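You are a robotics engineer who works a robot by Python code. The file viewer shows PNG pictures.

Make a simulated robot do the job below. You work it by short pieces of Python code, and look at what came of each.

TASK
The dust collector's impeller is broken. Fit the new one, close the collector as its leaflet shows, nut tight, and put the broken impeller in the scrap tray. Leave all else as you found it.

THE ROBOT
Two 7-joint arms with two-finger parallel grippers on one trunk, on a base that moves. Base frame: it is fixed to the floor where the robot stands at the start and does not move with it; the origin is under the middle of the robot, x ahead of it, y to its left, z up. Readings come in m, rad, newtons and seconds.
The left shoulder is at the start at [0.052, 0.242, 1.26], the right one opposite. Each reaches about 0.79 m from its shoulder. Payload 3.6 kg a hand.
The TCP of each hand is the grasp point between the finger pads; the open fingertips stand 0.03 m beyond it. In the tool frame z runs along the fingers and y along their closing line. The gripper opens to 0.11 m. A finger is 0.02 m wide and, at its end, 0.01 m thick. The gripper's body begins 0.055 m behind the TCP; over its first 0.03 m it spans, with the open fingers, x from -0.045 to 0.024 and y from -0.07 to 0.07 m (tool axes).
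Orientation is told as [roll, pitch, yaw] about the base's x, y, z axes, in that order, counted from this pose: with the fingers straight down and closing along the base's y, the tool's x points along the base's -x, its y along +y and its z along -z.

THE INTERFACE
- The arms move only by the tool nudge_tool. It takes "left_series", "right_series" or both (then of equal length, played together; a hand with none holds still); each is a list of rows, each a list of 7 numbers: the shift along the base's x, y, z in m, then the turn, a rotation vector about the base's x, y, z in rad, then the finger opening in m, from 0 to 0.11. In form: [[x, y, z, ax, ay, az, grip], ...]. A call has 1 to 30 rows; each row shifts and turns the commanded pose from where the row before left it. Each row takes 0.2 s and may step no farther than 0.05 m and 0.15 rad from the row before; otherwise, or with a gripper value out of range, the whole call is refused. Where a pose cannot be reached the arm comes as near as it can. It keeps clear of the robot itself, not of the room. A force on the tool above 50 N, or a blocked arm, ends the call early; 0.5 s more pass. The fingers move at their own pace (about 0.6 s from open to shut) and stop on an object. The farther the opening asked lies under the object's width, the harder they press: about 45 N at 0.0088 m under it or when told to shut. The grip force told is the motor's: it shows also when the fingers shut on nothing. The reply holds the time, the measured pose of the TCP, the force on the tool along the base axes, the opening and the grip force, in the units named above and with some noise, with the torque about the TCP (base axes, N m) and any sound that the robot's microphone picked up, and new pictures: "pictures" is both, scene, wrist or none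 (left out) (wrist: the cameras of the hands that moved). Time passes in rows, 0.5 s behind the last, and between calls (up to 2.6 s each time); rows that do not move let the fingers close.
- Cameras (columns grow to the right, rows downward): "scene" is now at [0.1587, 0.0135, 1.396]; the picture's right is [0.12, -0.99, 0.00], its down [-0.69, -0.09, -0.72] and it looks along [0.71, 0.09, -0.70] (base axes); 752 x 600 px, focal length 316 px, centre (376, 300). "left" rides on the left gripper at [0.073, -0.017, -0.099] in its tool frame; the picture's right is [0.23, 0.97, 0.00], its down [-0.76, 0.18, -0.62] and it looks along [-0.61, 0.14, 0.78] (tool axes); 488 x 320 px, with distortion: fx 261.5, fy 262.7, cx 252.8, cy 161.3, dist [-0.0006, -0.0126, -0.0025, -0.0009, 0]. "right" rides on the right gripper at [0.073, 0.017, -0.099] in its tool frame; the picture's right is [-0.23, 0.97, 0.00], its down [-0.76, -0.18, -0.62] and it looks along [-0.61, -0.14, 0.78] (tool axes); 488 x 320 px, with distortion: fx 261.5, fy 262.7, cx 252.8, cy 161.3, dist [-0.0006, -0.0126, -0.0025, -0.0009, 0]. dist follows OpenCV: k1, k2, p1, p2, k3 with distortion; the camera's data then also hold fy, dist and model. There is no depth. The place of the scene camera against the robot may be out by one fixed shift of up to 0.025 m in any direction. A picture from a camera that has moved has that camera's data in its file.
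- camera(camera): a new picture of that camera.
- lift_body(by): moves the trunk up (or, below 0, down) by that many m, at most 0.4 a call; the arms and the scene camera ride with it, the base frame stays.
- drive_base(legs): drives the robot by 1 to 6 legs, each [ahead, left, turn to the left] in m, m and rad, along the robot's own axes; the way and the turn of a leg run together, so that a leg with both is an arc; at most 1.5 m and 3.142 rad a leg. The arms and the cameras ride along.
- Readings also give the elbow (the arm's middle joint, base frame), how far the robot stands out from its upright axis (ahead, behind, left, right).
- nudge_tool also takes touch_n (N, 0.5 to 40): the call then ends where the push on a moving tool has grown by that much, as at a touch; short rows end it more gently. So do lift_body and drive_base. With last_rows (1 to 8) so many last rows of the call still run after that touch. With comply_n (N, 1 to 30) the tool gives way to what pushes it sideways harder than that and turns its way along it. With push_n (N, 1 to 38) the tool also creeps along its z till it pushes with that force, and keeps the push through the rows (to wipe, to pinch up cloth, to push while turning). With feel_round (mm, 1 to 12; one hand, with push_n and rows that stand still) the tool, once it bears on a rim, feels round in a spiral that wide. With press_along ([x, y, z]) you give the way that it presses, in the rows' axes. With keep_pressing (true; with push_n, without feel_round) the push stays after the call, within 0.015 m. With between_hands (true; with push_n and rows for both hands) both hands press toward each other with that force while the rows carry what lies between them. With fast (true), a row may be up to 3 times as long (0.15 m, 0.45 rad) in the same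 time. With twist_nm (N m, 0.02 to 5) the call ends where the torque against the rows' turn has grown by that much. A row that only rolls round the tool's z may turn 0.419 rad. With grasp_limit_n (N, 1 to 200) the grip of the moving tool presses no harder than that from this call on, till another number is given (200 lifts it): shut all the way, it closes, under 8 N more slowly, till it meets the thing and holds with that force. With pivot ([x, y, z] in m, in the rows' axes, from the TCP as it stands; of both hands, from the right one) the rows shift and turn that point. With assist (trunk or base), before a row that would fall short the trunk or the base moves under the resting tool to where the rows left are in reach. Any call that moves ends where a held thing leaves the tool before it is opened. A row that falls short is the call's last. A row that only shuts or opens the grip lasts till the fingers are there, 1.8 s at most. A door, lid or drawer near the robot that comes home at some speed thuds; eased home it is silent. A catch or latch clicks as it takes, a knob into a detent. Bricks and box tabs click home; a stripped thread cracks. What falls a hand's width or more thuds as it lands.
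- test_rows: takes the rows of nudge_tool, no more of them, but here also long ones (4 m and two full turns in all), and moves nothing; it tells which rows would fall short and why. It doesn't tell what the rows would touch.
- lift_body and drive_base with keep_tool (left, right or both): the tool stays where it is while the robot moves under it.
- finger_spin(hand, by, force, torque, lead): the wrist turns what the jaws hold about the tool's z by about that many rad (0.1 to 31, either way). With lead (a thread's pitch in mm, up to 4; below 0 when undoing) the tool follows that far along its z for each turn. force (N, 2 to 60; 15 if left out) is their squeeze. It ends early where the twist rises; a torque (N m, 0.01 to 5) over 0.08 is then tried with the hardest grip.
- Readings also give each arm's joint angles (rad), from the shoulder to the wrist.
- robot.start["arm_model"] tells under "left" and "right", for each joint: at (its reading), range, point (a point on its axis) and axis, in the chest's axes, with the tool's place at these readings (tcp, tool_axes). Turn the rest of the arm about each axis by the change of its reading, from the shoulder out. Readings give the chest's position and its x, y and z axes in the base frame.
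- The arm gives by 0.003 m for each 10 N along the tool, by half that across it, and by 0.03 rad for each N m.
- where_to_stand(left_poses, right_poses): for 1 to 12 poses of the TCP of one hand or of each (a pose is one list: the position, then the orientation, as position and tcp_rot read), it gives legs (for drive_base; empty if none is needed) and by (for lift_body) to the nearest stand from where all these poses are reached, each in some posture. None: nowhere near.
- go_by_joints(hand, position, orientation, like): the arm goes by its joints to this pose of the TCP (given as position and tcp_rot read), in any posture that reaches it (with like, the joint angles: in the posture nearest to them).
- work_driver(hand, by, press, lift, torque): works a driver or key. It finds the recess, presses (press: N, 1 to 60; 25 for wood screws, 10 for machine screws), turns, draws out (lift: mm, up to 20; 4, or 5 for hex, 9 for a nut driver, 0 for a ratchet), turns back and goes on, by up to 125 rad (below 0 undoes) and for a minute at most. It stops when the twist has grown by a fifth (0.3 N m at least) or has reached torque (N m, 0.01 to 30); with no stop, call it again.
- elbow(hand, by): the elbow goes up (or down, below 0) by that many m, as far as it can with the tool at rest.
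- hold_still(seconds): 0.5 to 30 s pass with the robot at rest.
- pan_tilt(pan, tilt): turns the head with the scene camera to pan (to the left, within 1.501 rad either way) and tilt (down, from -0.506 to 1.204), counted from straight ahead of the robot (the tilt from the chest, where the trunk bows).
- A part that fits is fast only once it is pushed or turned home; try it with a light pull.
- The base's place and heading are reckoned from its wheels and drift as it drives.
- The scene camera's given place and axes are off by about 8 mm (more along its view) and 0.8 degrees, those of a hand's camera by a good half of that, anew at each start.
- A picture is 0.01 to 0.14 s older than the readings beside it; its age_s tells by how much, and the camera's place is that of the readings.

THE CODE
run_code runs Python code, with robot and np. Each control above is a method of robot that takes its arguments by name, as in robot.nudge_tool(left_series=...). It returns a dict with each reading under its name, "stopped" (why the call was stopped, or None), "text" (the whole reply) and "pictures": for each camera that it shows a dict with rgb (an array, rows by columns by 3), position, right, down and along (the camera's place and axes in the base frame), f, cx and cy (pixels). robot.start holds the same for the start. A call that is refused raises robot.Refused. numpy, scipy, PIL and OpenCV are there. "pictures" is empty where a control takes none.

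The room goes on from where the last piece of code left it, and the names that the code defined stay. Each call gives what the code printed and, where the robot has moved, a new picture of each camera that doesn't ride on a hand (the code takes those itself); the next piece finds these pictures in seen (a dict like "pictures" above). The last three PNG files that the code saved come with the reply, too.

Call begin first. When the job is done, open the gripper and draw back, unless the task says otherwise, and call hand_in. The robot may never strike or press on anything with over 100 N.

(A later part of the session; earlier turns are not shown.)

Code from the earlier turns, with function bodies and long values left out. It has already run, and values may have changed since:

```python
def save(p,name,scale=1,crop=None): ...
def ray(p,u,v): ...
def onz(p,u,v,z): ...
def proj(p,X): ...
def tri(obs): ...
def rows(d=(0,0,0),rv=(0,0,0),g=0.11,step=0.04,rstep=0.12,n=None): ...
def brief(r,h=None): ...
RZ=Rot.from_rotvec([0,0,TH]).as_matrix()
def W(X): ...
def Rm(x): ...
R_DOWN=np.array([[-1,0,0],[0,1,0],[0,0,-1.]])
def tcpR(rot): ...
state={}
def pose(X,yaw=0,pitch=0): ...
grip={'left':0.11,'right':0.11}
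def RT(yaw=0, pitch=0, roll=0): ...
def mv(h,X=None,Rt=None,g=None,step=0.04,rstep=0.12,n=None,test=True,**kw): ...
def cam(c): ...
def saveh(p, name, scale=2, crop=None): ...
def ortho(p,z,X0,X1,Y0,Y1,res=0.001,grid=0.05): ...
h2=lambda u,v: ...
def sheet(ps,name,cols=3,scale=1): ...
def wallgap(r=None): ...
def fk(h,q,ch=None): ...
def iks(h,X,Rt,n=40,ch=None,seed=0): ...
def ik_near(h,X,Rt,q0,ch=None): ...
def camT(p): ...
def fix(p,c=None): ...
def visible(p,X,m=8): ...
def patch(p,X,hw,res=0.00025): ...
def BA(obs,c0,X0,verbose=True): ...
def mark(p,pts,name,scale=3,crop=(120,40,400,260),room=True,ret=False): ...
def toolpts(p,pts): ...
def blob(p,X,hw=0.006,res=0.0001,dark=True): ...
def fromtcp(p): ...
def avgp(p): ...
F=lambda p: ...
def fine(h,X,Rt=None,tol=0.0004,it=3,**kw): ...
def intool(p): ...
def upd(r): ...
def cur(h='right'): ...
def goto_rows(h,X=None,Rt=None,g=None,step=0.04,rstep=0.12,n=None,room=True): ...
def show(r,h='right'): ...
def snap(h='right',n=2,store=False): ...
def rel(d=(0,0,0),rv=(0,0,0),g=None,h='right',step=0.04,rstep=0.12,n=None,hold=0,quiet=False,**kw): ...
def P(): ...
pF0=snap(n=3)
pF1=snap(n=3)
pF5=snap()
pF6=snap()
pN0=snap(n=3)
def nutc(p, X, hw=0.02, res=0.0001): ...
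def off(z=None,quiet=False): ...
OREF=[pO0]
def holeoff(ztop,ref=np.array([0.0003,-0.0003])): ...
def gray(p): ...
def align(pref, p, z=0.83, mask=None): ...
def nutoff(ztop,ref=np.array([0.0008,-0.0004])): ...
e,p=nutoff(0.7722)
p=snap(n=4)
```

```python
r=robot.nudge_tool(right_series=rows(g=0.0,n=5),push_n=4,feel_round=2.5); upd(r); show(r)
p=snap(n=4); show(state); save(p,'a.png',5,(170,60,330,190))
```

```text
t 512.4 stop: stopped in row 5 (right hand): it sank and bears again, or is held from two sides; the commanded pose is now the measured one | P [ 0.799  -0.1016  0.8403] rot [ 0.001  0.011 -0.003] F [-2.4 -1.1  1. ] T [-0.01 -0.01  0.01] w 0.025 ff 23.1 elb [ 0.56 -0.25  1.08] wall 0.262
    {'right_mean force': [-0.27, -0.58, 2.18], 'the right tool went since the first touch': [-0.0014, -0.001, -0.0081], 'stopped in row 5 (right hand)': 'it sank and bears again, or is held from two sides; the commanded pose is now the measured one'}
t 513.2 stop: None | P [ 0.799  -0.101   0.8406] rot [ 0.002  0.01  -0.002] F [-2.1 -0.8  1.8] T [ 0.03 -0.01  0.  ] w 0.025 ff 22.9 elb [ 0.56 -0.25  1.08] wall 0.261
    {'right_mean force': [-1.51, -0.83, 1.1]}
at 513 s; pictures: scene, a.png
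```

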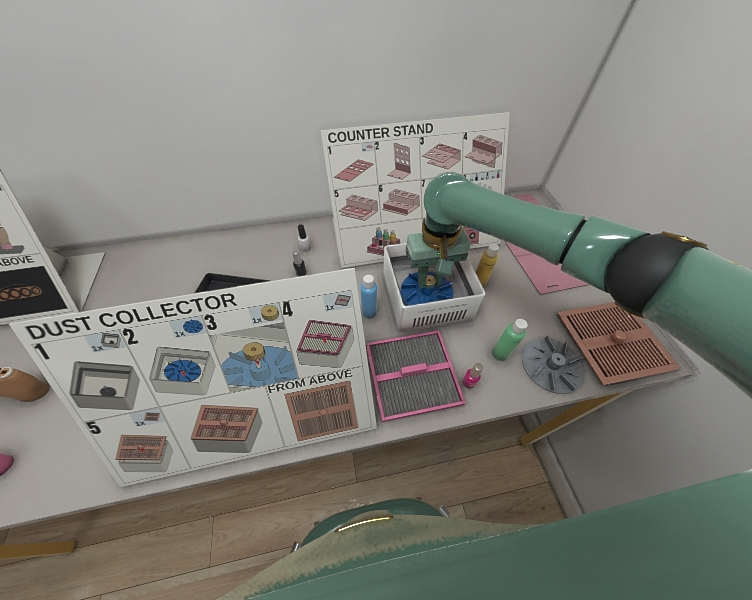

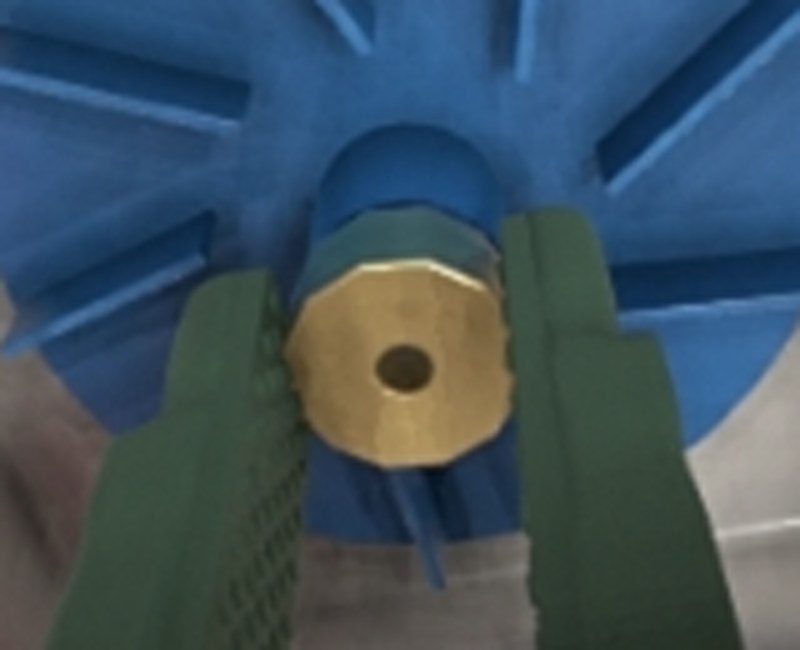

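```python
rel((0,0,0),rv=(0,-0.006,0),hold=3)
r=rel(rv=(0,0,1.8),rstep=0.12,push_n=3)
r=rel(rv=(0,0,-3.3),rstep=0.12,push_n=3,twist_nm=0.15)
r=rel(hold=5)
z1=P()[2]
r=rel((0,0,0.002),step=0.001,hold=6,touch_n=5)
p=snap(); save(p,'a.png',5,(170,60,330,190))
```

```text
t 514.5 stop: None | P [ 0.7991 -0.1005  0.8409] rot [ 0.002  0.006 -0.003] F [-1.4  0.3 -1.9] T [ 0.05  0.11 -0.02] w 0.025 ff 23.4 elb [ 0.56 -0.25  1.09] wall 0.260
    {'right_mean force': [-0.82, -0.81, -1.79]}
t 518.4 stop: None | P [ 0.8007 -0.1007  0.8387] rot [1.000e-03 3.000e-03 1.789e+00] F [3.  0.9 1.5] T [ 0.03 -0.11 -0.35] w 0.0264 ff 26.6 elb [ 0.56 -0.25  1.08] wall 0.263
t 524.5 stop: None | P [ 0.8004 -0.1004  0.8372] rot [ 1.000e-03  3.000e-03 -1.503e+00] F [ 2.9 -0.3  3.1] T [-0.01 -0.04  0.04] w 0.0253 ff 22.2 elb [ 0.55 -0.25  1.08] wall 0.264
t 525.7 stop: None | P [ 0.8003 -0.1002  0.8373] rot [ 1.000e-03  4.000e-03 -1.503e+00] F [ 3.2 -0.3  3.4] T [ 0.01  0.01 -0.01] w 0.0253 ff 21.6 elb [ 0.55 -0.25  1.08] wall 0.264
    {'right_mean force': [3.06, 0.57, 3.02]}
t 527.5 stop: None | P [ 0.7991 -0.0989  0.8373] rot [ 1.000e-03  4.000e-03 -1.501e+00] F [ 4.5  0.3 -0.2] T [ 0.01 -0.02  0.01] w 0.0253 ff 22.5 elb [ 0.55 -0.25  1.08] wall 0.263
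    {'right_mean force': [3.62, 1.84, -1.21]}
at 528 s; pictures: scene, a.png
```

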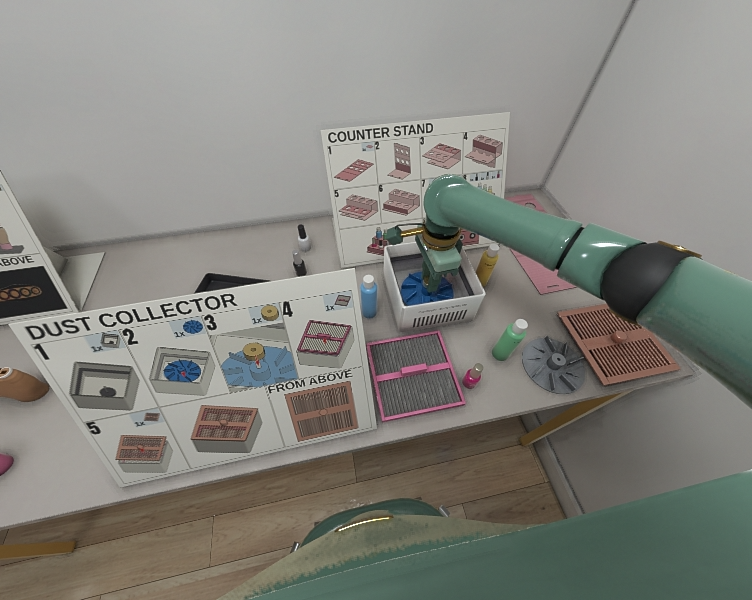

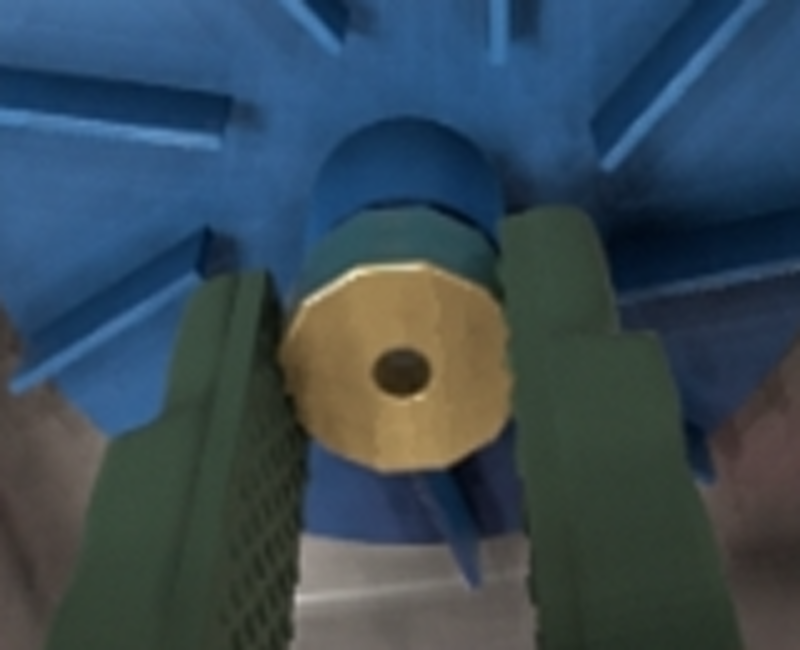

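```python
rel(g=0.04,n=1,hold=3)
rel((0,0,0.838-P()[2]),rv=(0,0,1.5),rstep=0.14)
ztop=0.8175
e,p=nutoff(ztop)
print(align(OREF[1],p))
save(np.vstack([OREF[1]['rgb'][:220],p['rgb'][:220]]),'a.png',2)
```

```text
t 529.6 stop: None | P [ 0.7985 -0.0991  0.8375] rot [ 0.     0.004 -1.504] F [-0.6 -0.3 -0.4] T [-0.01  0.02 -0.01] w 0.0404 ff 0.1 elb [ 0.55 -0.25  1.08] wall 0.263
    {'right_mean force': [0.78, 0.08, -0.03]}
t 532.2 stop: None | P [ 0.7994 -0.1013  0.8389] rot [0.001 0.003 0.002] F [-0.6 -0.3  0. ] T [-0.01  0.01  0.03] w 0.0404 ff 0.1 elb [ 0.56 -0.24  1.08] wall 0.263
   bore [  0.94  -0.06 -21.65] 0.0063 px [250.6 133.2] move [ 0.14  0.34 -0.  ]
(array([-1.1159859 , -0.18694795,  3.15764268]), array([-0.7045874 , -0.48568022,  3.53324429]), np.float64(0.45819670346090496))
at 533 s; pictures: scene, a.png
```

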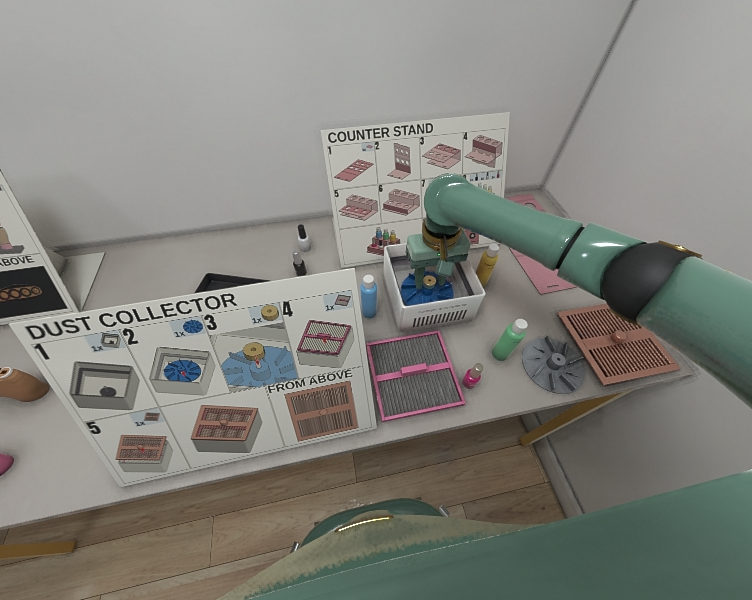

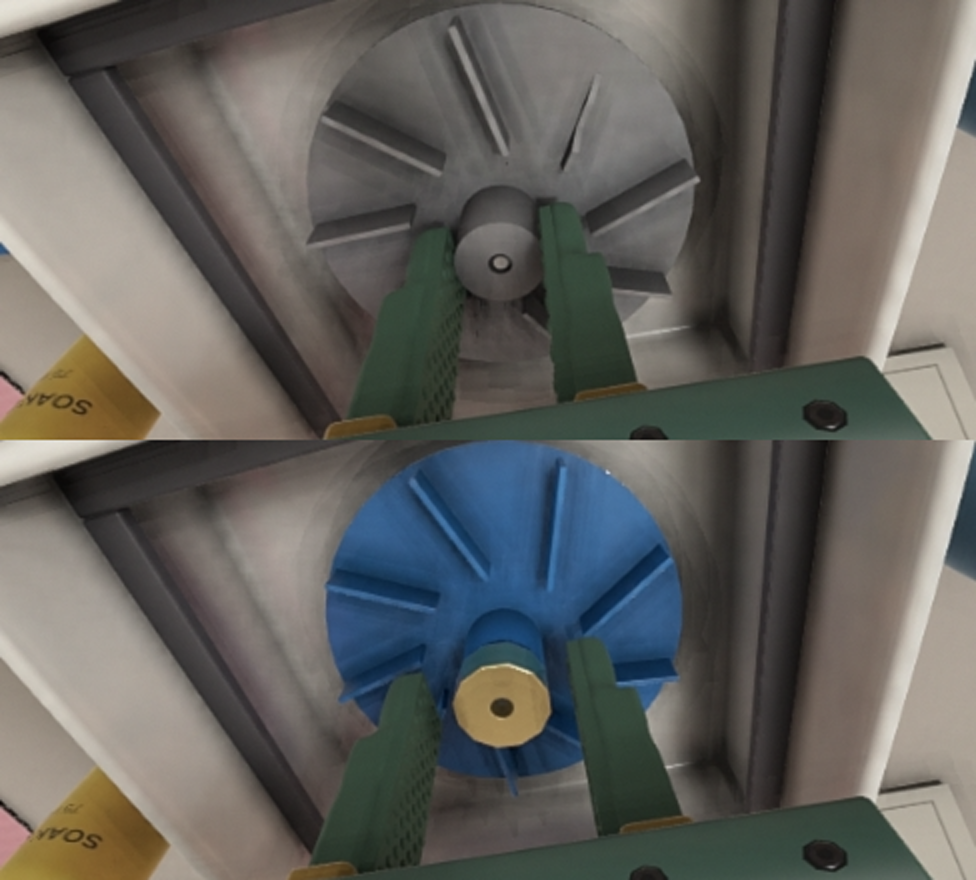

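```python
rel((0.0006,0.0003,0.0005))
r=robot.finger_spin(hand='right',by=28,force=15,lead=1.4); upd(r); show(r); grip['right']=max(0.04,r['right_grip_width'])
print(r['text'][-300:])
p=cam('right'); save(p,'a.png',5,(170,60,330,190))
```

```text
t 533.1 stop: None | P [ 0.7998 -0.0995  0.8396] rot [ 0.002  0.004 -0.001] F [0.  0.2 0.6] T [ 0.01 -0.01  0.03] w 0.0404 ff 0.1 elb [ 0.56 -0.24  1.08] wall 0.264
t 601.1 stop: None | P [ 0.7996 -0.1016  0.8371] rot [ 0.01   0.007 -1.41 ] F [ 0.6 -0.7  0.6] T [ 0.04  0.03 -0.04] w 0.0409 ff 0.0 elb [ 0.54 -0.22  1.04] wall 0.285
    {'right_mean force': [0.08, 0.14, -0.17], 'fingers rolled': 20.246, 'strokes': 7}
: [-0.353, 0.41]
robot x, y, heading: [0.2237, 0.1602, 0.225]
stands out: [0.605, 0.298, 0.646, 0.412]
chest position: [0.2592, 0.1711, 1.24]
chest axes: [[0.9692, 0.2231, -0.104], [-0.2243, 0.9745, -0.0002], [0.1013, 0.0235, 0.9946]]
head pan, tilt: [-0.201, 0.951]
fingers rolled: 20.246
strokes: 7
at 601 s; pictures: scene, a.png
```

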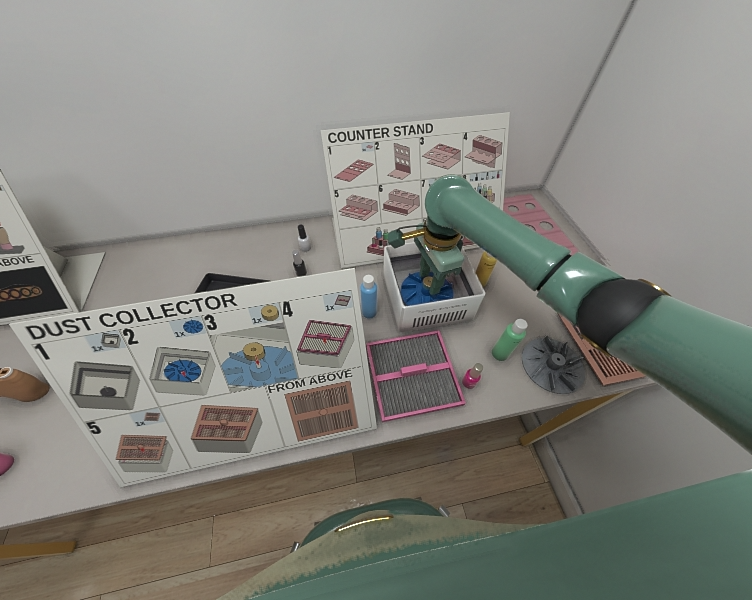

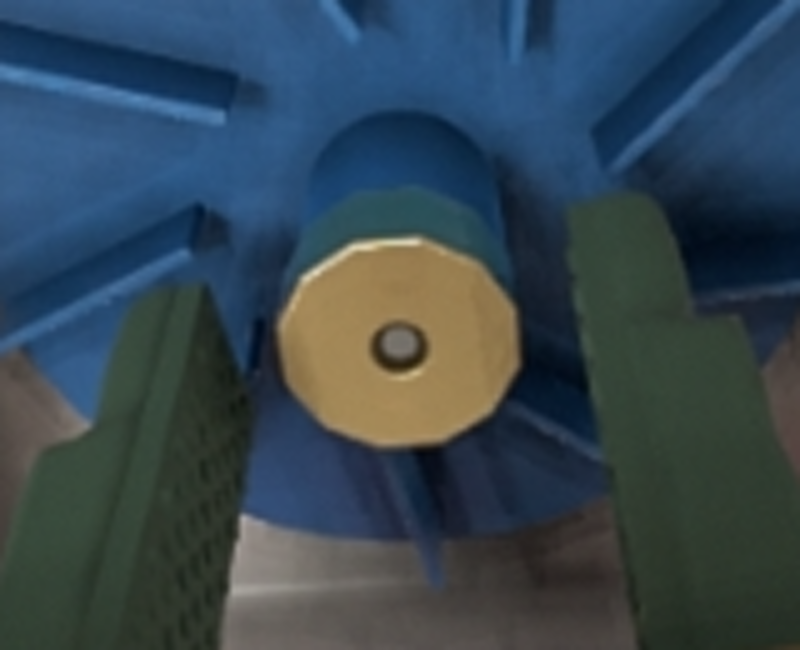

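```python
r=robot.elbow(hand='right',by=0.06); upd(r); show(r)
mv('right',(0.8002,-0.1012,0.8365),RT(1.6),g=0.04,rstep=0.14)
e,p=nutoff(0.8135); rel(e+[0,0,0.835-P()[2]]); e,p=nutoff(0.8135)
if np.linalg.norm(e)>0.0007: rel(e)
rel(g=0.0,n=1,hold=5,grasp_limit_n=45)
for i in range(8):
    r=rel((0,0,-0.0001),rv=(0,0,-0.4),rstep=0.05,twist_nm=0.15)
    if r['stopped']: break
p=snap(n=4); show(state); save(p,'a.png',5,(170,60,330,190))
```

```text
t 602.3 stop: None | P [ 0.8004 -0.1007  0.8379] rot [ 0.012  0.006 -1.41 ] F [-0.1 -0.4 -0.1] T [0.01 0.06 0.02] w 0.0409 ff 0.0 elb [ 0.56 -0.26  1.1 ] wall 0.258
t 607.1 stop: None | P [ 0.8005 -0.1022  0.8346] rot [-0.002 -0.002  1.601] F [ 1.1 -0.  -0.3] T [-0.02 -0.02 -0.01] w 0.0409 ff 0.1 elb [ 0.56 -0.25  1.09] wall 0.261
   bore [  0.26   0.07 -21.18] 0.0061 px [250.5 132.6] move [-0.46 -0.55 -0.  ]
t 607.9 stop: None | P [ 0.7999 -0.1027  0.8358] rot [-4.000e-03 -1.000e-03  1.599e+00] F [ 0.   1.1 -0.9] T [-0.    0.03  0.02] w 0.0409 ff 0.0 elb [ 0.56 -0.25  1.09] wall 0.260
   bore [  1.16  -0.89 -22.12] 0.0061 px [249.3 133.3] move [0.48 0.37 0.  ]
t 610.0 stop: None | P [ 0.8003 -0.1014  0.8352] rot [-0.003 -0.003  1.599] F [ 0.3 -0.8 -0.2] T [ 0.02 -0.03  0.02] w 0.0258 ff 45.5 elb [ 0.56 -0.25  1.09] wall 0.260
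    {'right_mean force': [0.41, 0.02, 0.16]}
t 612.0 stop: None | P [ 0.8001 -0.1018  0.8349] rot [-1.000e-03 -0.000e+00  1.196e+00] F [-2.8  0.3 -0.4] T [-0.02  0.01  0.  ] w 0.0258 ff 45.0 elb [ 0.56 -0.25  1.09] wall 0.261
t 613.9 stop: None | P [ 0.7996 -0.1012  0.8346] rot [-0.003  0.002  0.801] F [-4.9  2.1 -0.3] T [-0.02 -0.03  0.04] w 0.0255 ff 45.2 elb [ 0.56 -0.25  1.09] wall 0.261
t 615.8 stop: None | P [ 0.7997 -0.1007  0.8348] rot [-0.002  0.003  0.4  ] F [-1.   0.4 -0.4] T [ 0.02 -0.04 -0.01] w 0.0255 ff 44.7 elb [ 0.56 -0.25  1.09] wall 0.262
t 617.7 stop: None | P [ 0.7997 -0.1009  0.8347] rot [-0.     0.001  0.003] F [0.1 1.9 0. ] T [-0.   -0.06  0.06] w 0.0255 ff 44.6 elb [ 0.56 -0.25  1.09] wall 0.261
t 619.5 stop: None | P [ 0.8    -0.1001  0.8351] rot [ 0.     0.001 -0.388] F [-0.8  2.5 -0.4] T [-0.01 -0.04  0.18] w 0.0255 ff 44.8 elb [ 0.56 -0.25  1.09] wall 0.261
t 621.6 stop: None | P [ 0.8001 -0.1015  0.8346] rot [-0.     0.001 -0.792] F [2.2 2.1 0.6] T [ 0.18 -0.06  0.2 ] w 0.0255 ff 45.0 elb [ 0.56 -0.25  1.09] wall 0.261
t 623.9 stop: None | P [ 0.7998 -0.1024  0.8342] rot [-1.000e-03  1.000e-03 -1.189e+00] F [ 1.   3.  -0.6] T [-0.08 -0.06  0.31] w 0.0255 ff 45.0 elb [ 0.56 -0.25  1.09] wall 0.260
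t 625.7 stop: None | P [ 0.7999 -0.1017  0.8342] rot [-1.000e-03 -0.000e+00 -1.585e+00] F [0.2 2.2 0.5] T [-0.02 -0.01  0.32] w 0.0255 ff 44.8 elb [ 0.56 -0.25  1.09] wall 0.260
t 626.6 stop: None | P [ 0.7998 -0.1016  0.8342] rot [-1.000e-03 -1.000e-03 -1.591e+00] F [-1.2  2.2 -0.2] T [-0.01 -0.03  0.16] w 0.0255 ff 45.2 elb [ 0.56 -0.25  1.09] wall 0.260
    {'right_mean force': [-1.4, 2.59, -0.03]}
at 627 s; pictures: scene, a.png
```

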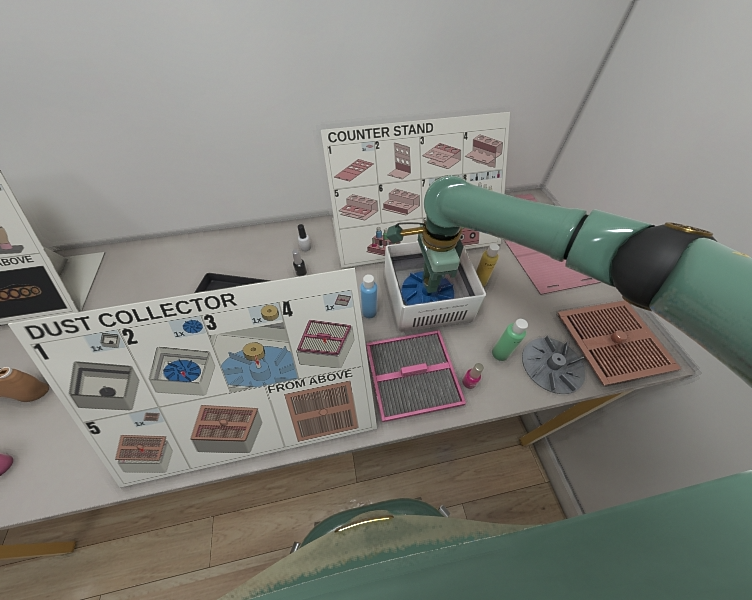

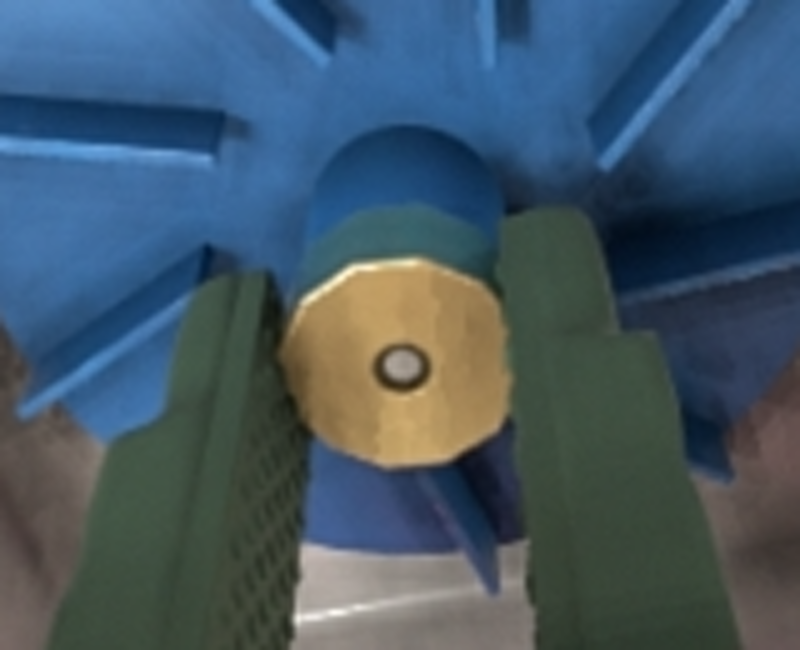

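```python
rel(g=0.04,n=1,hold=3)
rel((0,0,0.06),step=0.02)
mv('right',(0.74,-0.105,0.97),RT(0),g=0.11,rstep=0.14); pT=snap(n=4)
save(np.hstack([ortho(q,0.8545,0.69,0.91-1e-9,-0.21,0.01-1e-9,0.0003,0.02) for q in (pN0,pT)]),'a.png')
```

```text
t 627.8 stop: None | P [ 0.8002 -0.1025  0.8352] rot [-1.000e-03 -1.000e-03 -1.601e+00] F [-0.6 -0.7  0. ] T [0.01 0.01 0.  ] w 0.0403 ff 0.2 elb [ 0.56 -0.25  1.09] wall 0.260
    {'right_mean force': [-0.27, 0.38, -0.85]}
t 629.0 stop: None | P [ 0.8002 -0.1043  0.8958] rot [-1.000e-03 -1.000e-03 -1.602e+00] F [ 0.2 -0.7 -0.5] T [-0.   -0.01  0.02] w 0.0403 ff 0.0 elb [ 0.57 -0.27  1.12] wall 0.241
t 631.8 stop: None | P [ 0.7397 -0.1034  0.9689] rot [-0.001 -0.004  0.006] F [ 0.2 -0.1  0.5] T [-0.04 -0.02  0.02] w 0.1104 ff 0.0 elb [ 0.54 -0.31  1.14] wall 0.196
at 633 s; pictures: scene, a.png
```

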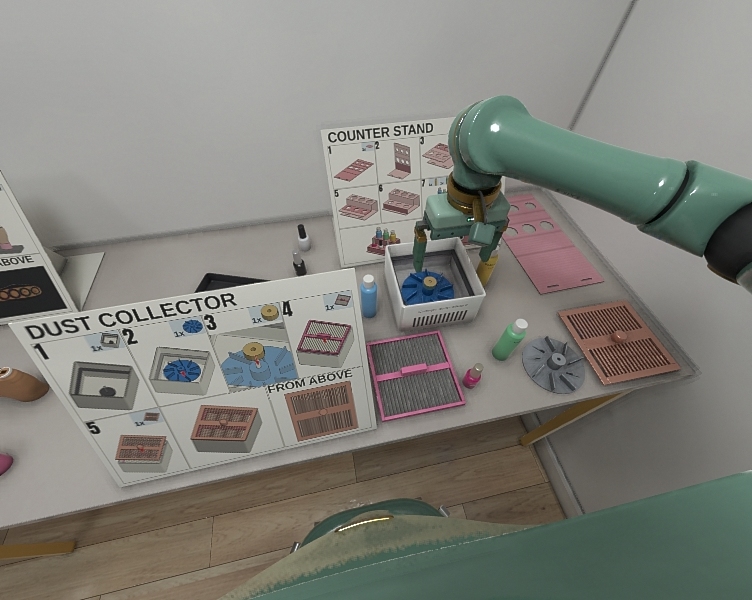

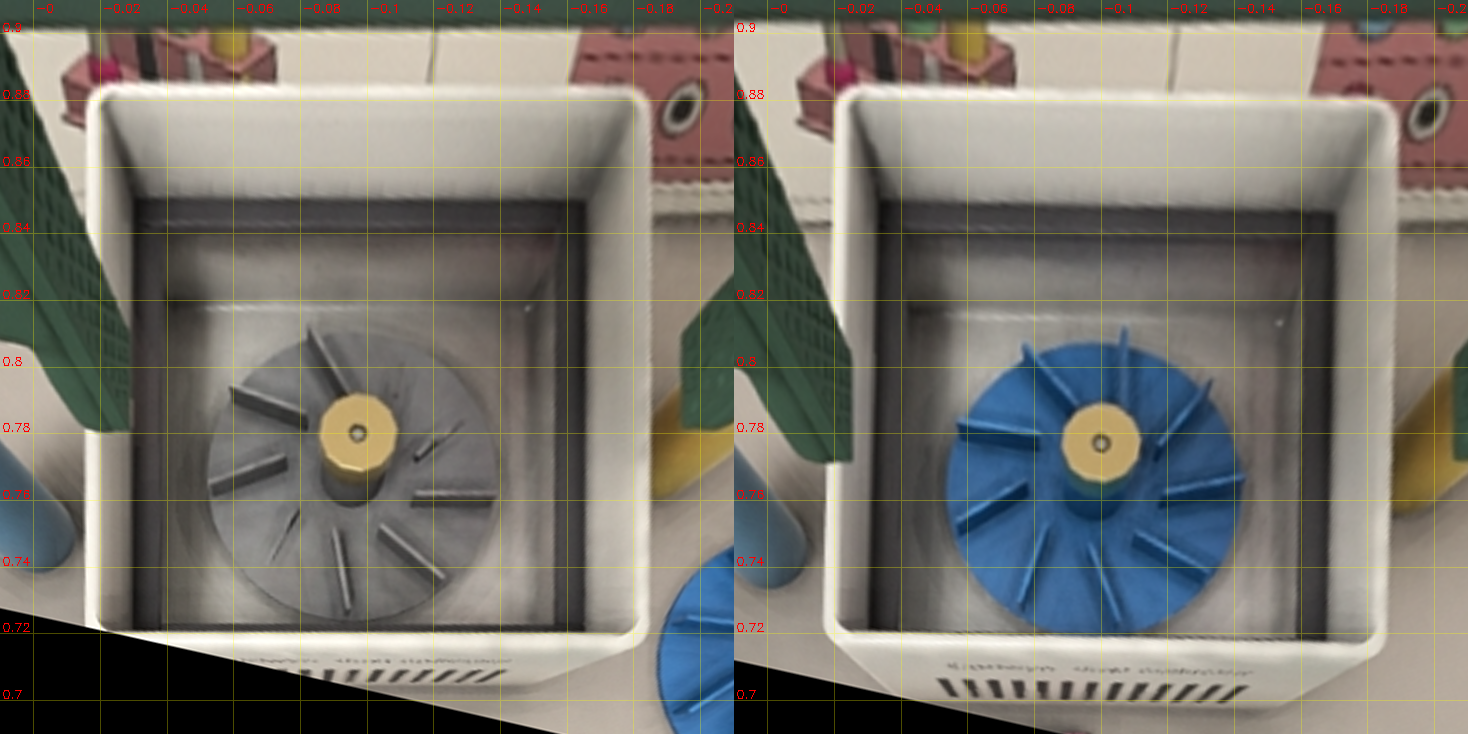

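```python
mv('right',(0.7998,-0.1028,0.90),RT(0),g=0.04)
mv('right',(0.7998,-0.1028,0.842),RT(0),step=0.015); 
p=snap(n=3); X,d=nutc(intool(p),(0,0,0.8125-P()[2])); print(X,d)
rel((X[0]-0.0008,X[1]+0.0004,0.8345-P()[2]),step=0.003,touch_n=3)
e,p=nutoff(0.8125)
if np.linalg.norm(e)>0.0007: rel(e); e,p=nutoff(0.8125)
save(ortho(intool(p),0.8125-P()[2],-0.02,0.02-1e-9,-0.02,0.02-1e-9,0.0001,0.005),'a.png',1.5)
```

```text
t 633.7 stop: None | P [ 0.7992 -0.1023  0.9008] rot [-0.001  0.007  0.003] F [ 0.3 -0.4  0.9] T [ 0.02 -0.01  0.01] w 0.0398 ff 0.1 elb [ 0.56 -0.27  1.1 ] wall 0.243
t 634.8 stop: None | P [ 0.7994 -0.1031  0.8426] rot [-0.001 -0.003  0.003] F [ 0.9 -0.   0.1] T [-0.01  0.03  0.  ] w 0.0398 ff 0.0 elb [ 0.55 -0.25  1.08] wall 0.258
[ 0.00146702  0.0003063  -0.03061299] 0.0061161898126463575
t 636.4 stop: None | P [ 0.8011 -0.1027  0.8343] rot [-0.003 -0.004  0.004] F [0.  0.2 0.5] T [-0.   -0.01  0.01] w 0.0398 ff 0.1 elb [ 0.55 -0.25  1.08] wall 0.263
   bore [ -0.21  -0.19 -21.77] 0.0062 px [249.9 131.4] move [-1.01  0.21 -0.  ]
t 637.3 stop: None | P [ 0.7999 -0.1024  0.8335] rot [-0.003 -0.003  0.002] F [-0.3 -0.2  0.5] T [0.   0.   0.02] w 0.0398 ff 0.0 elb [ 0.55 -0.25  1.08] wall 0.262
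   bore [  0.32  -0.33 -20.98] 0.0062 px [249.9 133. ] move [-0.48  0.07 -0.  ]
at 638 s; pictures: scene, a.png
```

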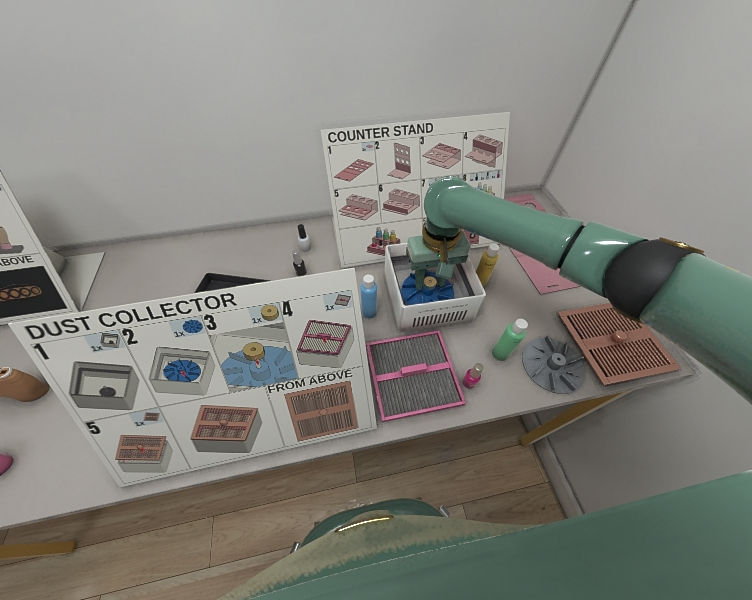

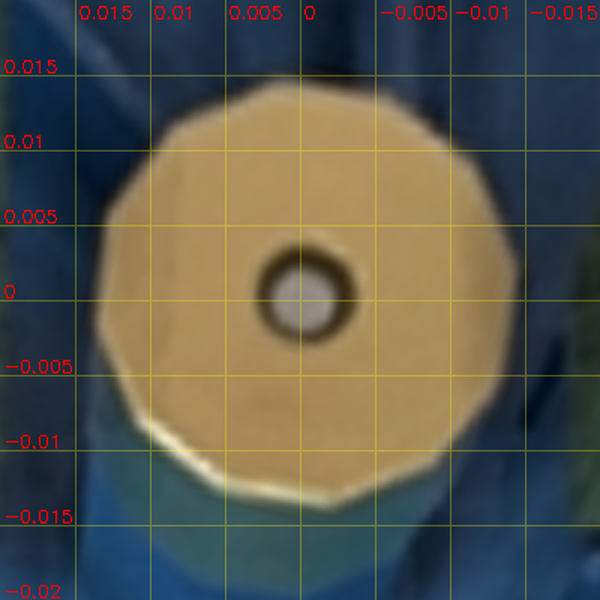

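```python
rel((-0.0003,0,0.001),rv=(0,0,-0.025))
rel(g=0.0,n=1,hold=5,grasp_limit_n=45)
rel((0,0,-0.002),step=0.001,hold=3)
def tz(n=3):
    return np.mean([robot.nudge_tool(right_series=rows(g=grip['right'],n=1))['right_ft_torque'][2] for i in range(n)])
pa=snap()
for i in range(7):
    r=rel(rv=(0,0,-0.08),rstep=0.04)
    if r['right_ft_torque'][2]>0.41 or r['stopped']: break
pb=snap(); show(state)
save(np.vstack([pa['rgb'][:220],pb['rgb'][:220]]),'a.png',2)
```

```text
t 638.3 stop: None | P [ 0.7996 -0.102   0.8342] rot [-0.003 -0.004 -0.022] F [0.4 0.6 0. ] T [-0.01 -0.01  0.  ] w 0.0398 ff 0.0 elb [ 0.55 -0.25  1.08] wall 0.262
t 639.8 stop: None | P [ 0.7994 -0.1023  0.8341] rot [-0.004 -0.003 -0.021] F [-0.5 -1.1  0.2] T [-0.01 -0.03 -0.01] w 0.0251 ff 44.8 elb [ 0.55 -0.25  1.08] wall 0.262
    {'right_mean force': [-0.54, -0.64, 0.02]}
t 640.9 stop: None | P [ 0.7992 -0.1018  0.8338] rot [-0.004 -0.002 -0.022] F [-2.4 -1.7  3.4] T [0.01 0.06 0.02] w 0.0251 ff 44.5 elb [ 0.55 -0.25  1.08] wall 0.262
    {'right_mean force': [-1.55, -1.35, 3.2]}
t 642.2 stop: None | P [ 0.7998 -0.1017  0.8342] rot [-0.003 -0.003 -0.092] F [-2.4 -1.5  3.4] T [-0.04  0.02  0.34] w 0.0251 ff 45.2 elb [ 0.55 -0.25  1.08] wall 0.262
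t 642.9 stop: None | P [ 0.8001 -0.1014  0.8344] rot [-0.002 -0.003 -0.173] F [-1.7 -1.5  3. ] T [-0.    0.04  0.45] w 0.0251 ff 45.1 elb [ 0.55 -0.25  1.08] wall 0.262
t 643.4 stop: None | P [ 0.8001 -0.1014  0.8344] rot [-0.002 -0.003 -0.178] F [-2.7 -0.5  3.1] T [0.   0.01 0.25] w 0.0251 ff 45.3 elb [ 0.56 -0.25  1.08] wall 0.263
    {'right_mean force': [-1.76, -1.55, 2.77]}
at 643 s; pictures: scene, a.png
```

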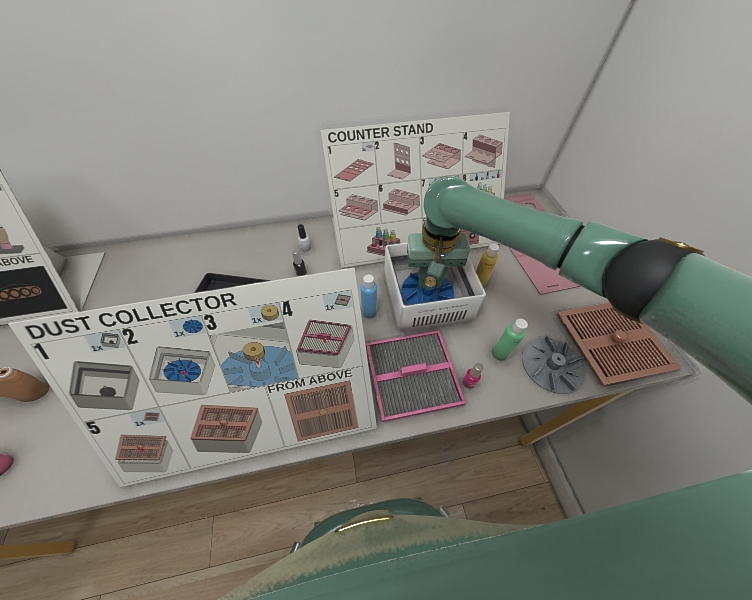

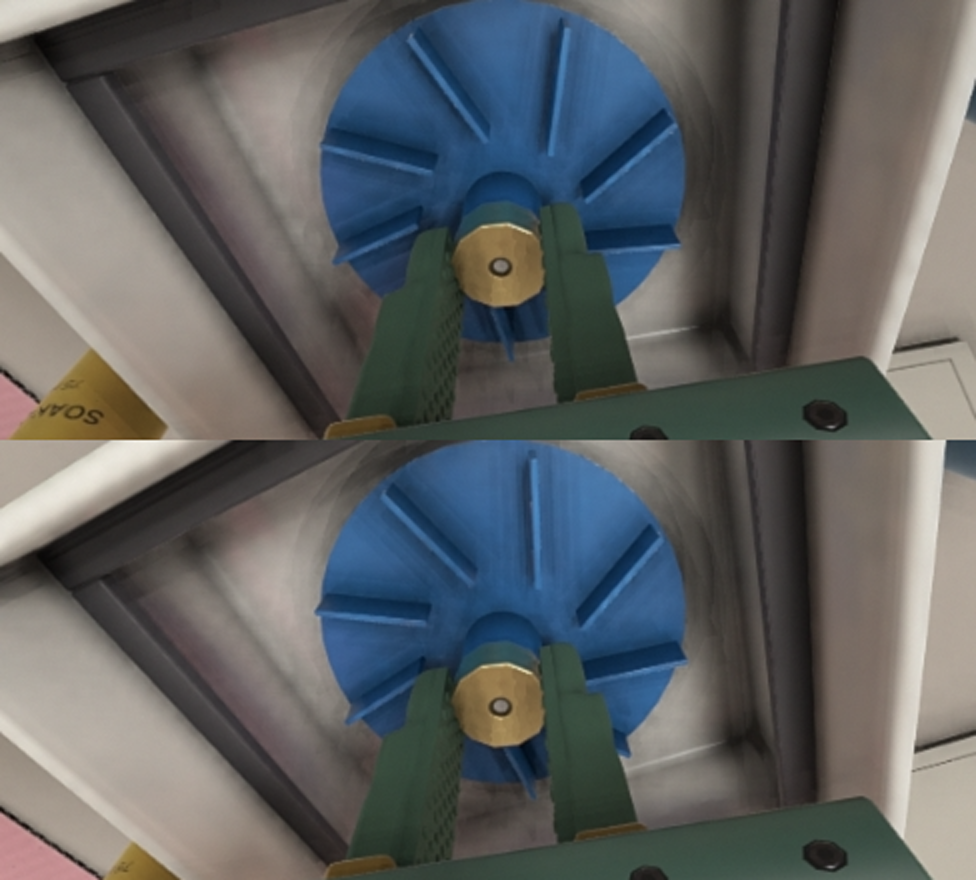

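```python
rel(g=0.04,n=1,hold=3)
rel((0,0,0.06),step=0.02)
mv('right',(0.745,-0.105,0.97),RT(0),g=0.11,rstep=0.14); pT=snap(n=4)
mv('right',(0.80,-0.155,0.97),RT(np.pi/2),rstep=0.14); pT2=snap(n=3)
save(np.hstack([ortho(q,0.8545,0.70,0.90-1e-9,-0.2,0.0-1e-9,0.00028,0.02) for q in (pT,pT2)]),'a.png')
def edgefit(p,z,cx,cy,half,th=0.0,sides='FBLR',res=0.0002,span=0.055,win=0.004,sign=None):
    # strongest brightness step near each side of a square; returns mean offset and slope per side
    from scipy.ndimage import map_coordinates
    g=np.asarray(p['rgb']).astype(float).mean(2); out={}
    for s,(nx,ny) in zip('FBLR',[(1,0),(-1,0),(0,1),(0,-1)]):
        if s not in sides: continue
        c,sn=np.cos(th),np.sin(th); n=np.array([c*nx-sn*ny,sn*nx+c*ny]); t=np.array([-n[1],n[0]])
        ts=np.linspace(-span,span,23); ds=np.arange(-win,win,res); pts=[]
        for a in ts:
            X=[(cx+n[0]*(half+d)+t[0]*a,cy+n[1]*(half+d)+t[1]*a,z) for d in ds]
            if not visible(p,X[len(X)//2],3): continue
            uv=np.array([proj(p,W(x)) for x in X]); pr=map_coordinates(g,[uv[:,1],uv[:,0]],order=3,mode='nearest')
            gr=np.gradient(pr)*(sign or -1); k=np.argmax(gr); pts.append((a,ds[k]))
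        if len(pts)>5:
            pts=np.array(pts); m=np.polyfit(pts[:,0],pts[:,1],1)
            for it in range(2):
                ok=np.abs(np.polyval(m,pts[:,0])-pts[:,1])<0.0006
                if ok.sum()>4: m=np.polyfit(pts[ok,0],pts[ok,1],1)
            out[s]=(round(float(m[1])*1000,2),round(float(th-m[0]),4),int(ok.sum()))
    return out
for q in (pT,pT2): print(edgefit(q,0.8545,0.7995,-0.102,0.085,-0.022))
for q in (pN0,pF0,pF1): print('before',edgefit(q,0.8545,0.8003,-0.1008,0.085,-0.004))
```

```text
t 644.6 stop: None | P [ 0.8002 -0.1011  0.8327] rot [-0.002 -0.002 -0.188] F [ 1.2  0.3 -0.6] T [-0.02  0.01  0.  ] w 0.04 ff 0.2 elb [ 0.55 -0.25  1.08] wall 0.263
    {'right_mean force': [0.06, -0.52, 0.39]}
t 645.8 stop: None | P [ 0.8    -0.1022  0.8926] rot [-0.004 -0.002 -0.188] F [-1.1  0.5 -0.2] T [-0.01 -0.02  0.04] w 0.04 ff 0.2 elb [ 0.56 -0.27  1.1 ] wall 0.245
t 646.8 stop: None | P [ 0.7444 -0.1019  0.9692] rot [ 0.002 -0.003  0.001] F [-1.   0.2 -0.4] T [ 0.02 -0.01  0.03] w 0.11 ff 0.0 elb [ 0.54 -0.32  1.14] wall 0.199
t 650.5 stop: None | P [ 0.8013 -0.1589  0.9703] rot [ 0.005 -0.002  1.578] F [1.1 0.1 0. ] T [-0.04  0.03 -0.01] w 0.11 ff 0.0 elb [ 0.55 -0.29  1.12] wall 0.213
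{'F': (1.19, -0.0246, 22), 'B': (0.87, -0.0307, 0), 'L': (0.46, -0.0206, 9), 'R': (0.1, -0.0249, 23)}
{'F': (0.42, -0.0162, 21), 'B': (-0.94, -0.0206, 8), 'L': (-1.53, -0.0248, 23), 'R': (0.17, -0.0178, 18)}
before {'F': (-0.76, -0.0096, 23), 'B': (1.88, 0.0058, 1), 'L': (0.4, 0.0003, 7), 'R': (-0.77, -0.0035, 18)}
before {'B': (0.79, -0.0142, 23), 'L': (-1.37, -0.0019, 6), 'R': (0.77, -0.007, 23)}
before {'F': (-0.82, 0.0026, 21), 'B': (0.34, -0.0033, 9), 'L': (-0.01, -0.0035, 23), 'R': (-0.75, 0.0009, 18)}
at 651 s; pictures: scene, a.png
```

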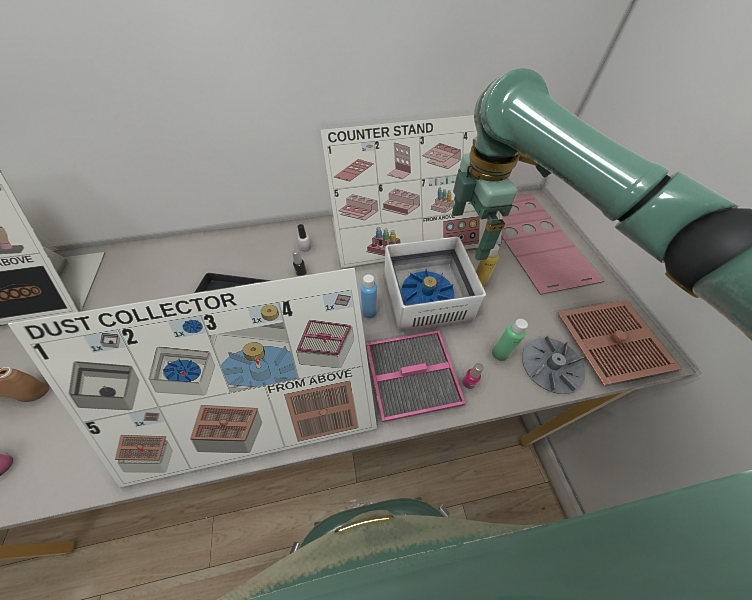

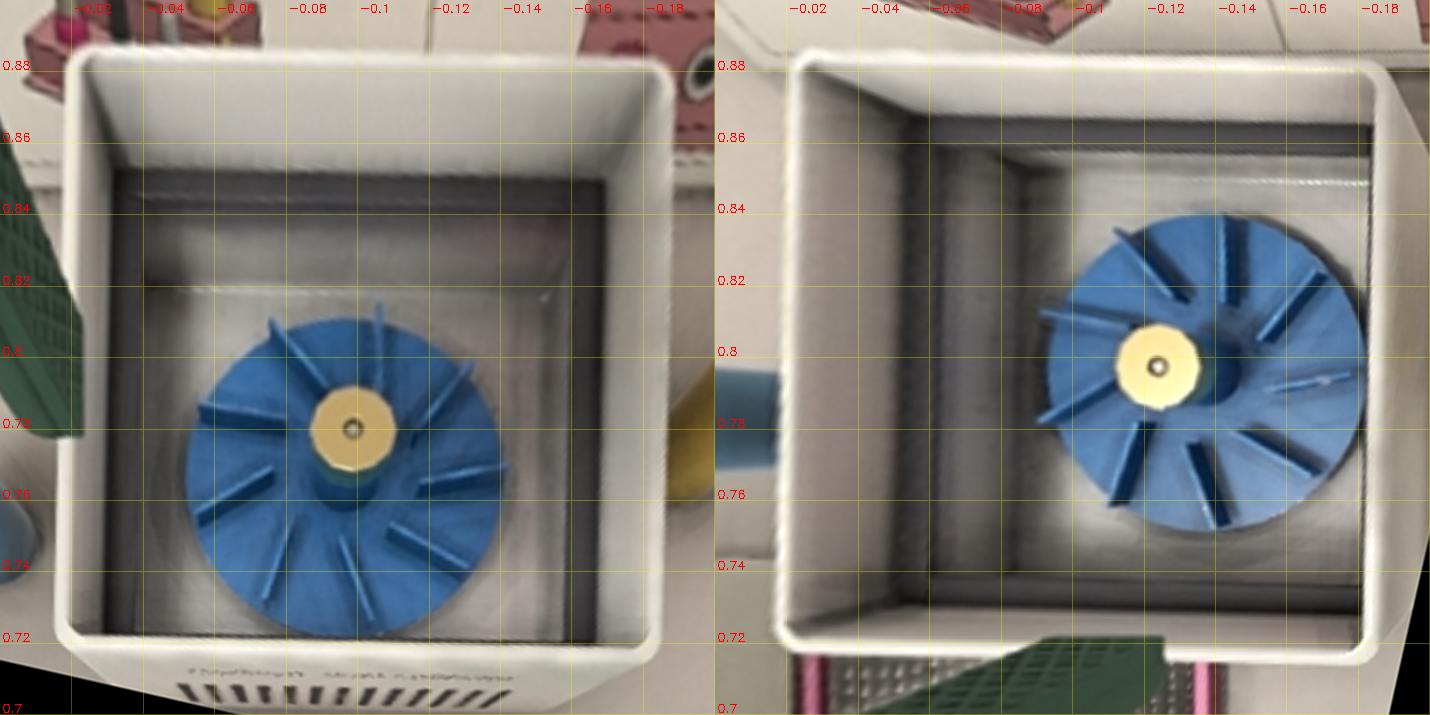

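```python
mv('right',(0.63,-0.06,0.95),RT(np.pi/2),g=0.03,step=0.03)
mv('right',(0.6228,-0.0215,0.92),RT(np.pi/2),step=0.02)
mv('right',(0.6228,-0.0215,0.85),RT(np.pi/2),step=0.012); p=snap()
save(np.hstack([ortho(q,0.785,0.583,0.663-1e-9,-0.0615,0.0185-1e-9,0.00015,0.01) for q in (pF6,p)]),'a.png')
```

```text
t 653.1 stop: None | P [ 0.6279 -0.0589  0.9522] rot [-0.007  0.002  1.571] F [-0.3  1.  -0.2] T [-0.02 -0.02  0.01] w 0.0298 ff 0.1 elb [ 0.52 -0.32  1.1 ] wall 0.193
t 654.2 stop: None | P [ 0.6238 -0.0206  0.9204] rot [8.000e-03 1.000e-03 1.573e+00] F [-0.4  0.2  0.1] T [-0.03  0.03  0.01] w 0.0298 ff 0.0 elb [ 0.53 -0.29  1.07] wall 0.228
t 655.7 stop: None | P [ 0.6228 -0.0234  0.8484] rot [-0.002 -0.003  1.573] F [-1.2  0.2  0.3] T [-0.01  0.01 -0.06] w 0.0298 ff 0.1 elb [ 0.49 -0.28  1.03] wall 0.235
at 656 s; pictures: scene, a.png
```

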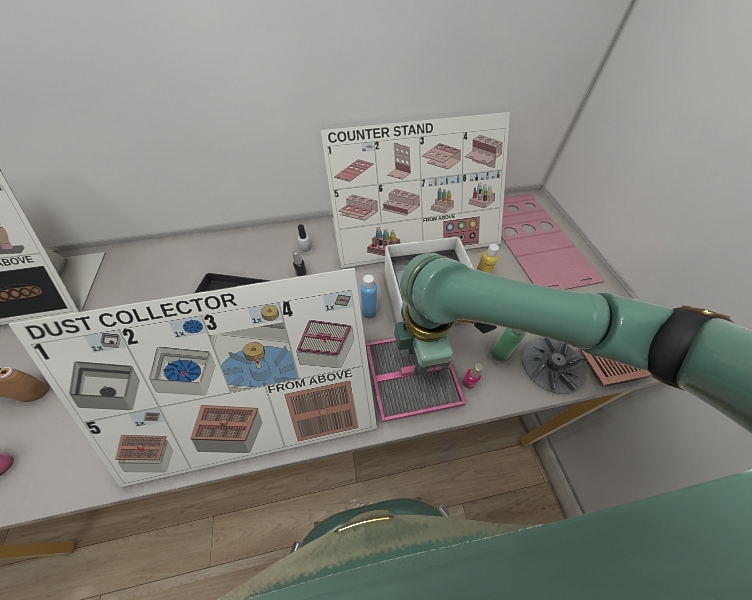

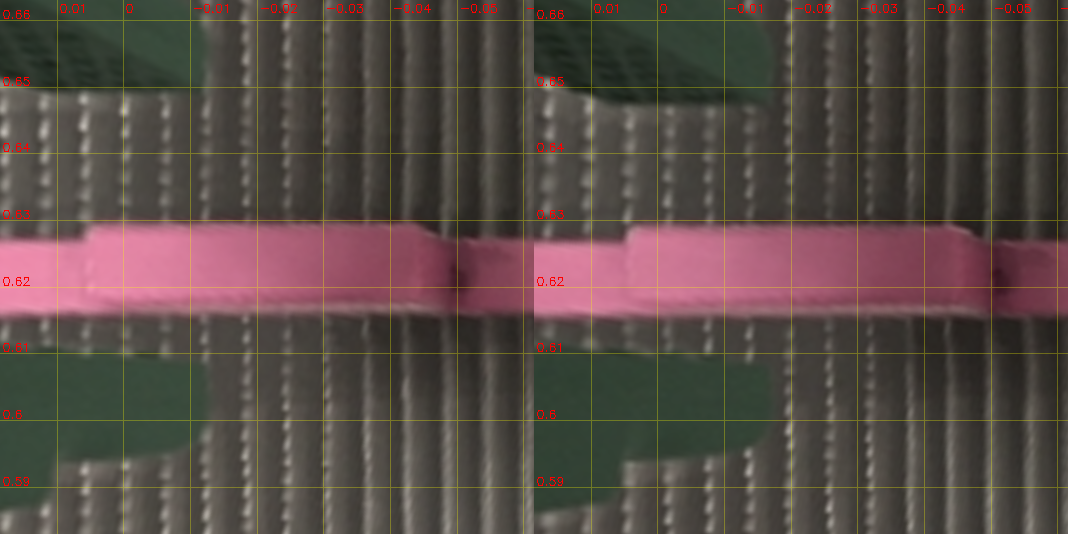

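```python
r=robot.elbow(hand='right',by=0.09); upd(r); show(r)
mv('right',(0.6228,-0.0212,0.815),RT(np.pi/2),step=0.01)
r=rel((0,0,0.8015-P()[2]),step=0.002,touch_n=3)
if r['stopped']: rel((0,0,0.001))
rel(g=0.0,n=1,hold=6,grasp_limit_n=30)
pF7=snap(); Fz=P()[2]
r=rel((0,0,0.06),step=0.004,touch_n=4)
if not r['stopped']: r=rel((0,0,0.09),step=0.012)
pF8=snap()
save(np.hstack([pF5['rgb'][0:220,40:440],pF8['rgb'][0:220,40:440]]),'a.png',1.8)
```

```text
t 657.5 stop: None | P [ 0.6231 -0.0229  0.848 ] rot [-6.000e-03 -1.000e-03  1.571e+00] F [-0.4 -0.2  0. ] T [ 0.03 -0.01  0.02] w 0.0298 ff 0.2 elb [ 0.55 -0.29  1.12] wall 0.230
t 658.6 stop: None | P [ 0.6236 -0.0206  0.8154] rot [ 5.00e-03 -1.00e-03  1.57e+00] F [-0.4  0.2 -0.7] T [-0.01  0.01  0.01] w 0.0298 ff 0.1 elb [ 0.55 -0.28  1.1 ] wall 0.239
t 660.3 stop: None | P [ 0.6234 -0.0209  0.8019] rot [ 0.003 -0.002  1.571] F [ 0.6 -0.5  2.1] T [-0.02 -0.04 -0.06] w 0.0299 ff 0.4 elb [ 0.55 -0.28  1.1 ] wall 0.240
t 662.7 stop: None | P [ 0.623  -0.0197  0.8022] rot [ 1.00e-03 -1.00e-03  1.57e+00] F [-1.4 -1.   4.2] T [ 0.04  0.   -0.02] w 0.0112 ff 28.0 elb [ 0.55 -0.28  1.09] wall 0.241
    {'right_mean force': [-0.58, -1.0, 3.66]}
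t 666.6 stop: None | P [ 0.6237 -0.0201  0.8613] rot [1.000e-03 1.000e-03 1.571e+00] F [ 1.3  0.9 -1.8] T [ 0.03  0.   -0.02] w 0.0112 ff 27.9 elb [ 0.56 -0.29  1.13] wall 0.231
t 668.7 stop: None | P [ 0.6222 -0.0205  0.951 ] rot [0.002 0.    1.571] F [-0.4  0.5 -0.6] T [-0.01  0.02 -0.01] w 0.0112 ff 27.6 elb [ 0.57 -0.3   1.19] wall 0.221
at 669 s; pictures: scene, a.png
```

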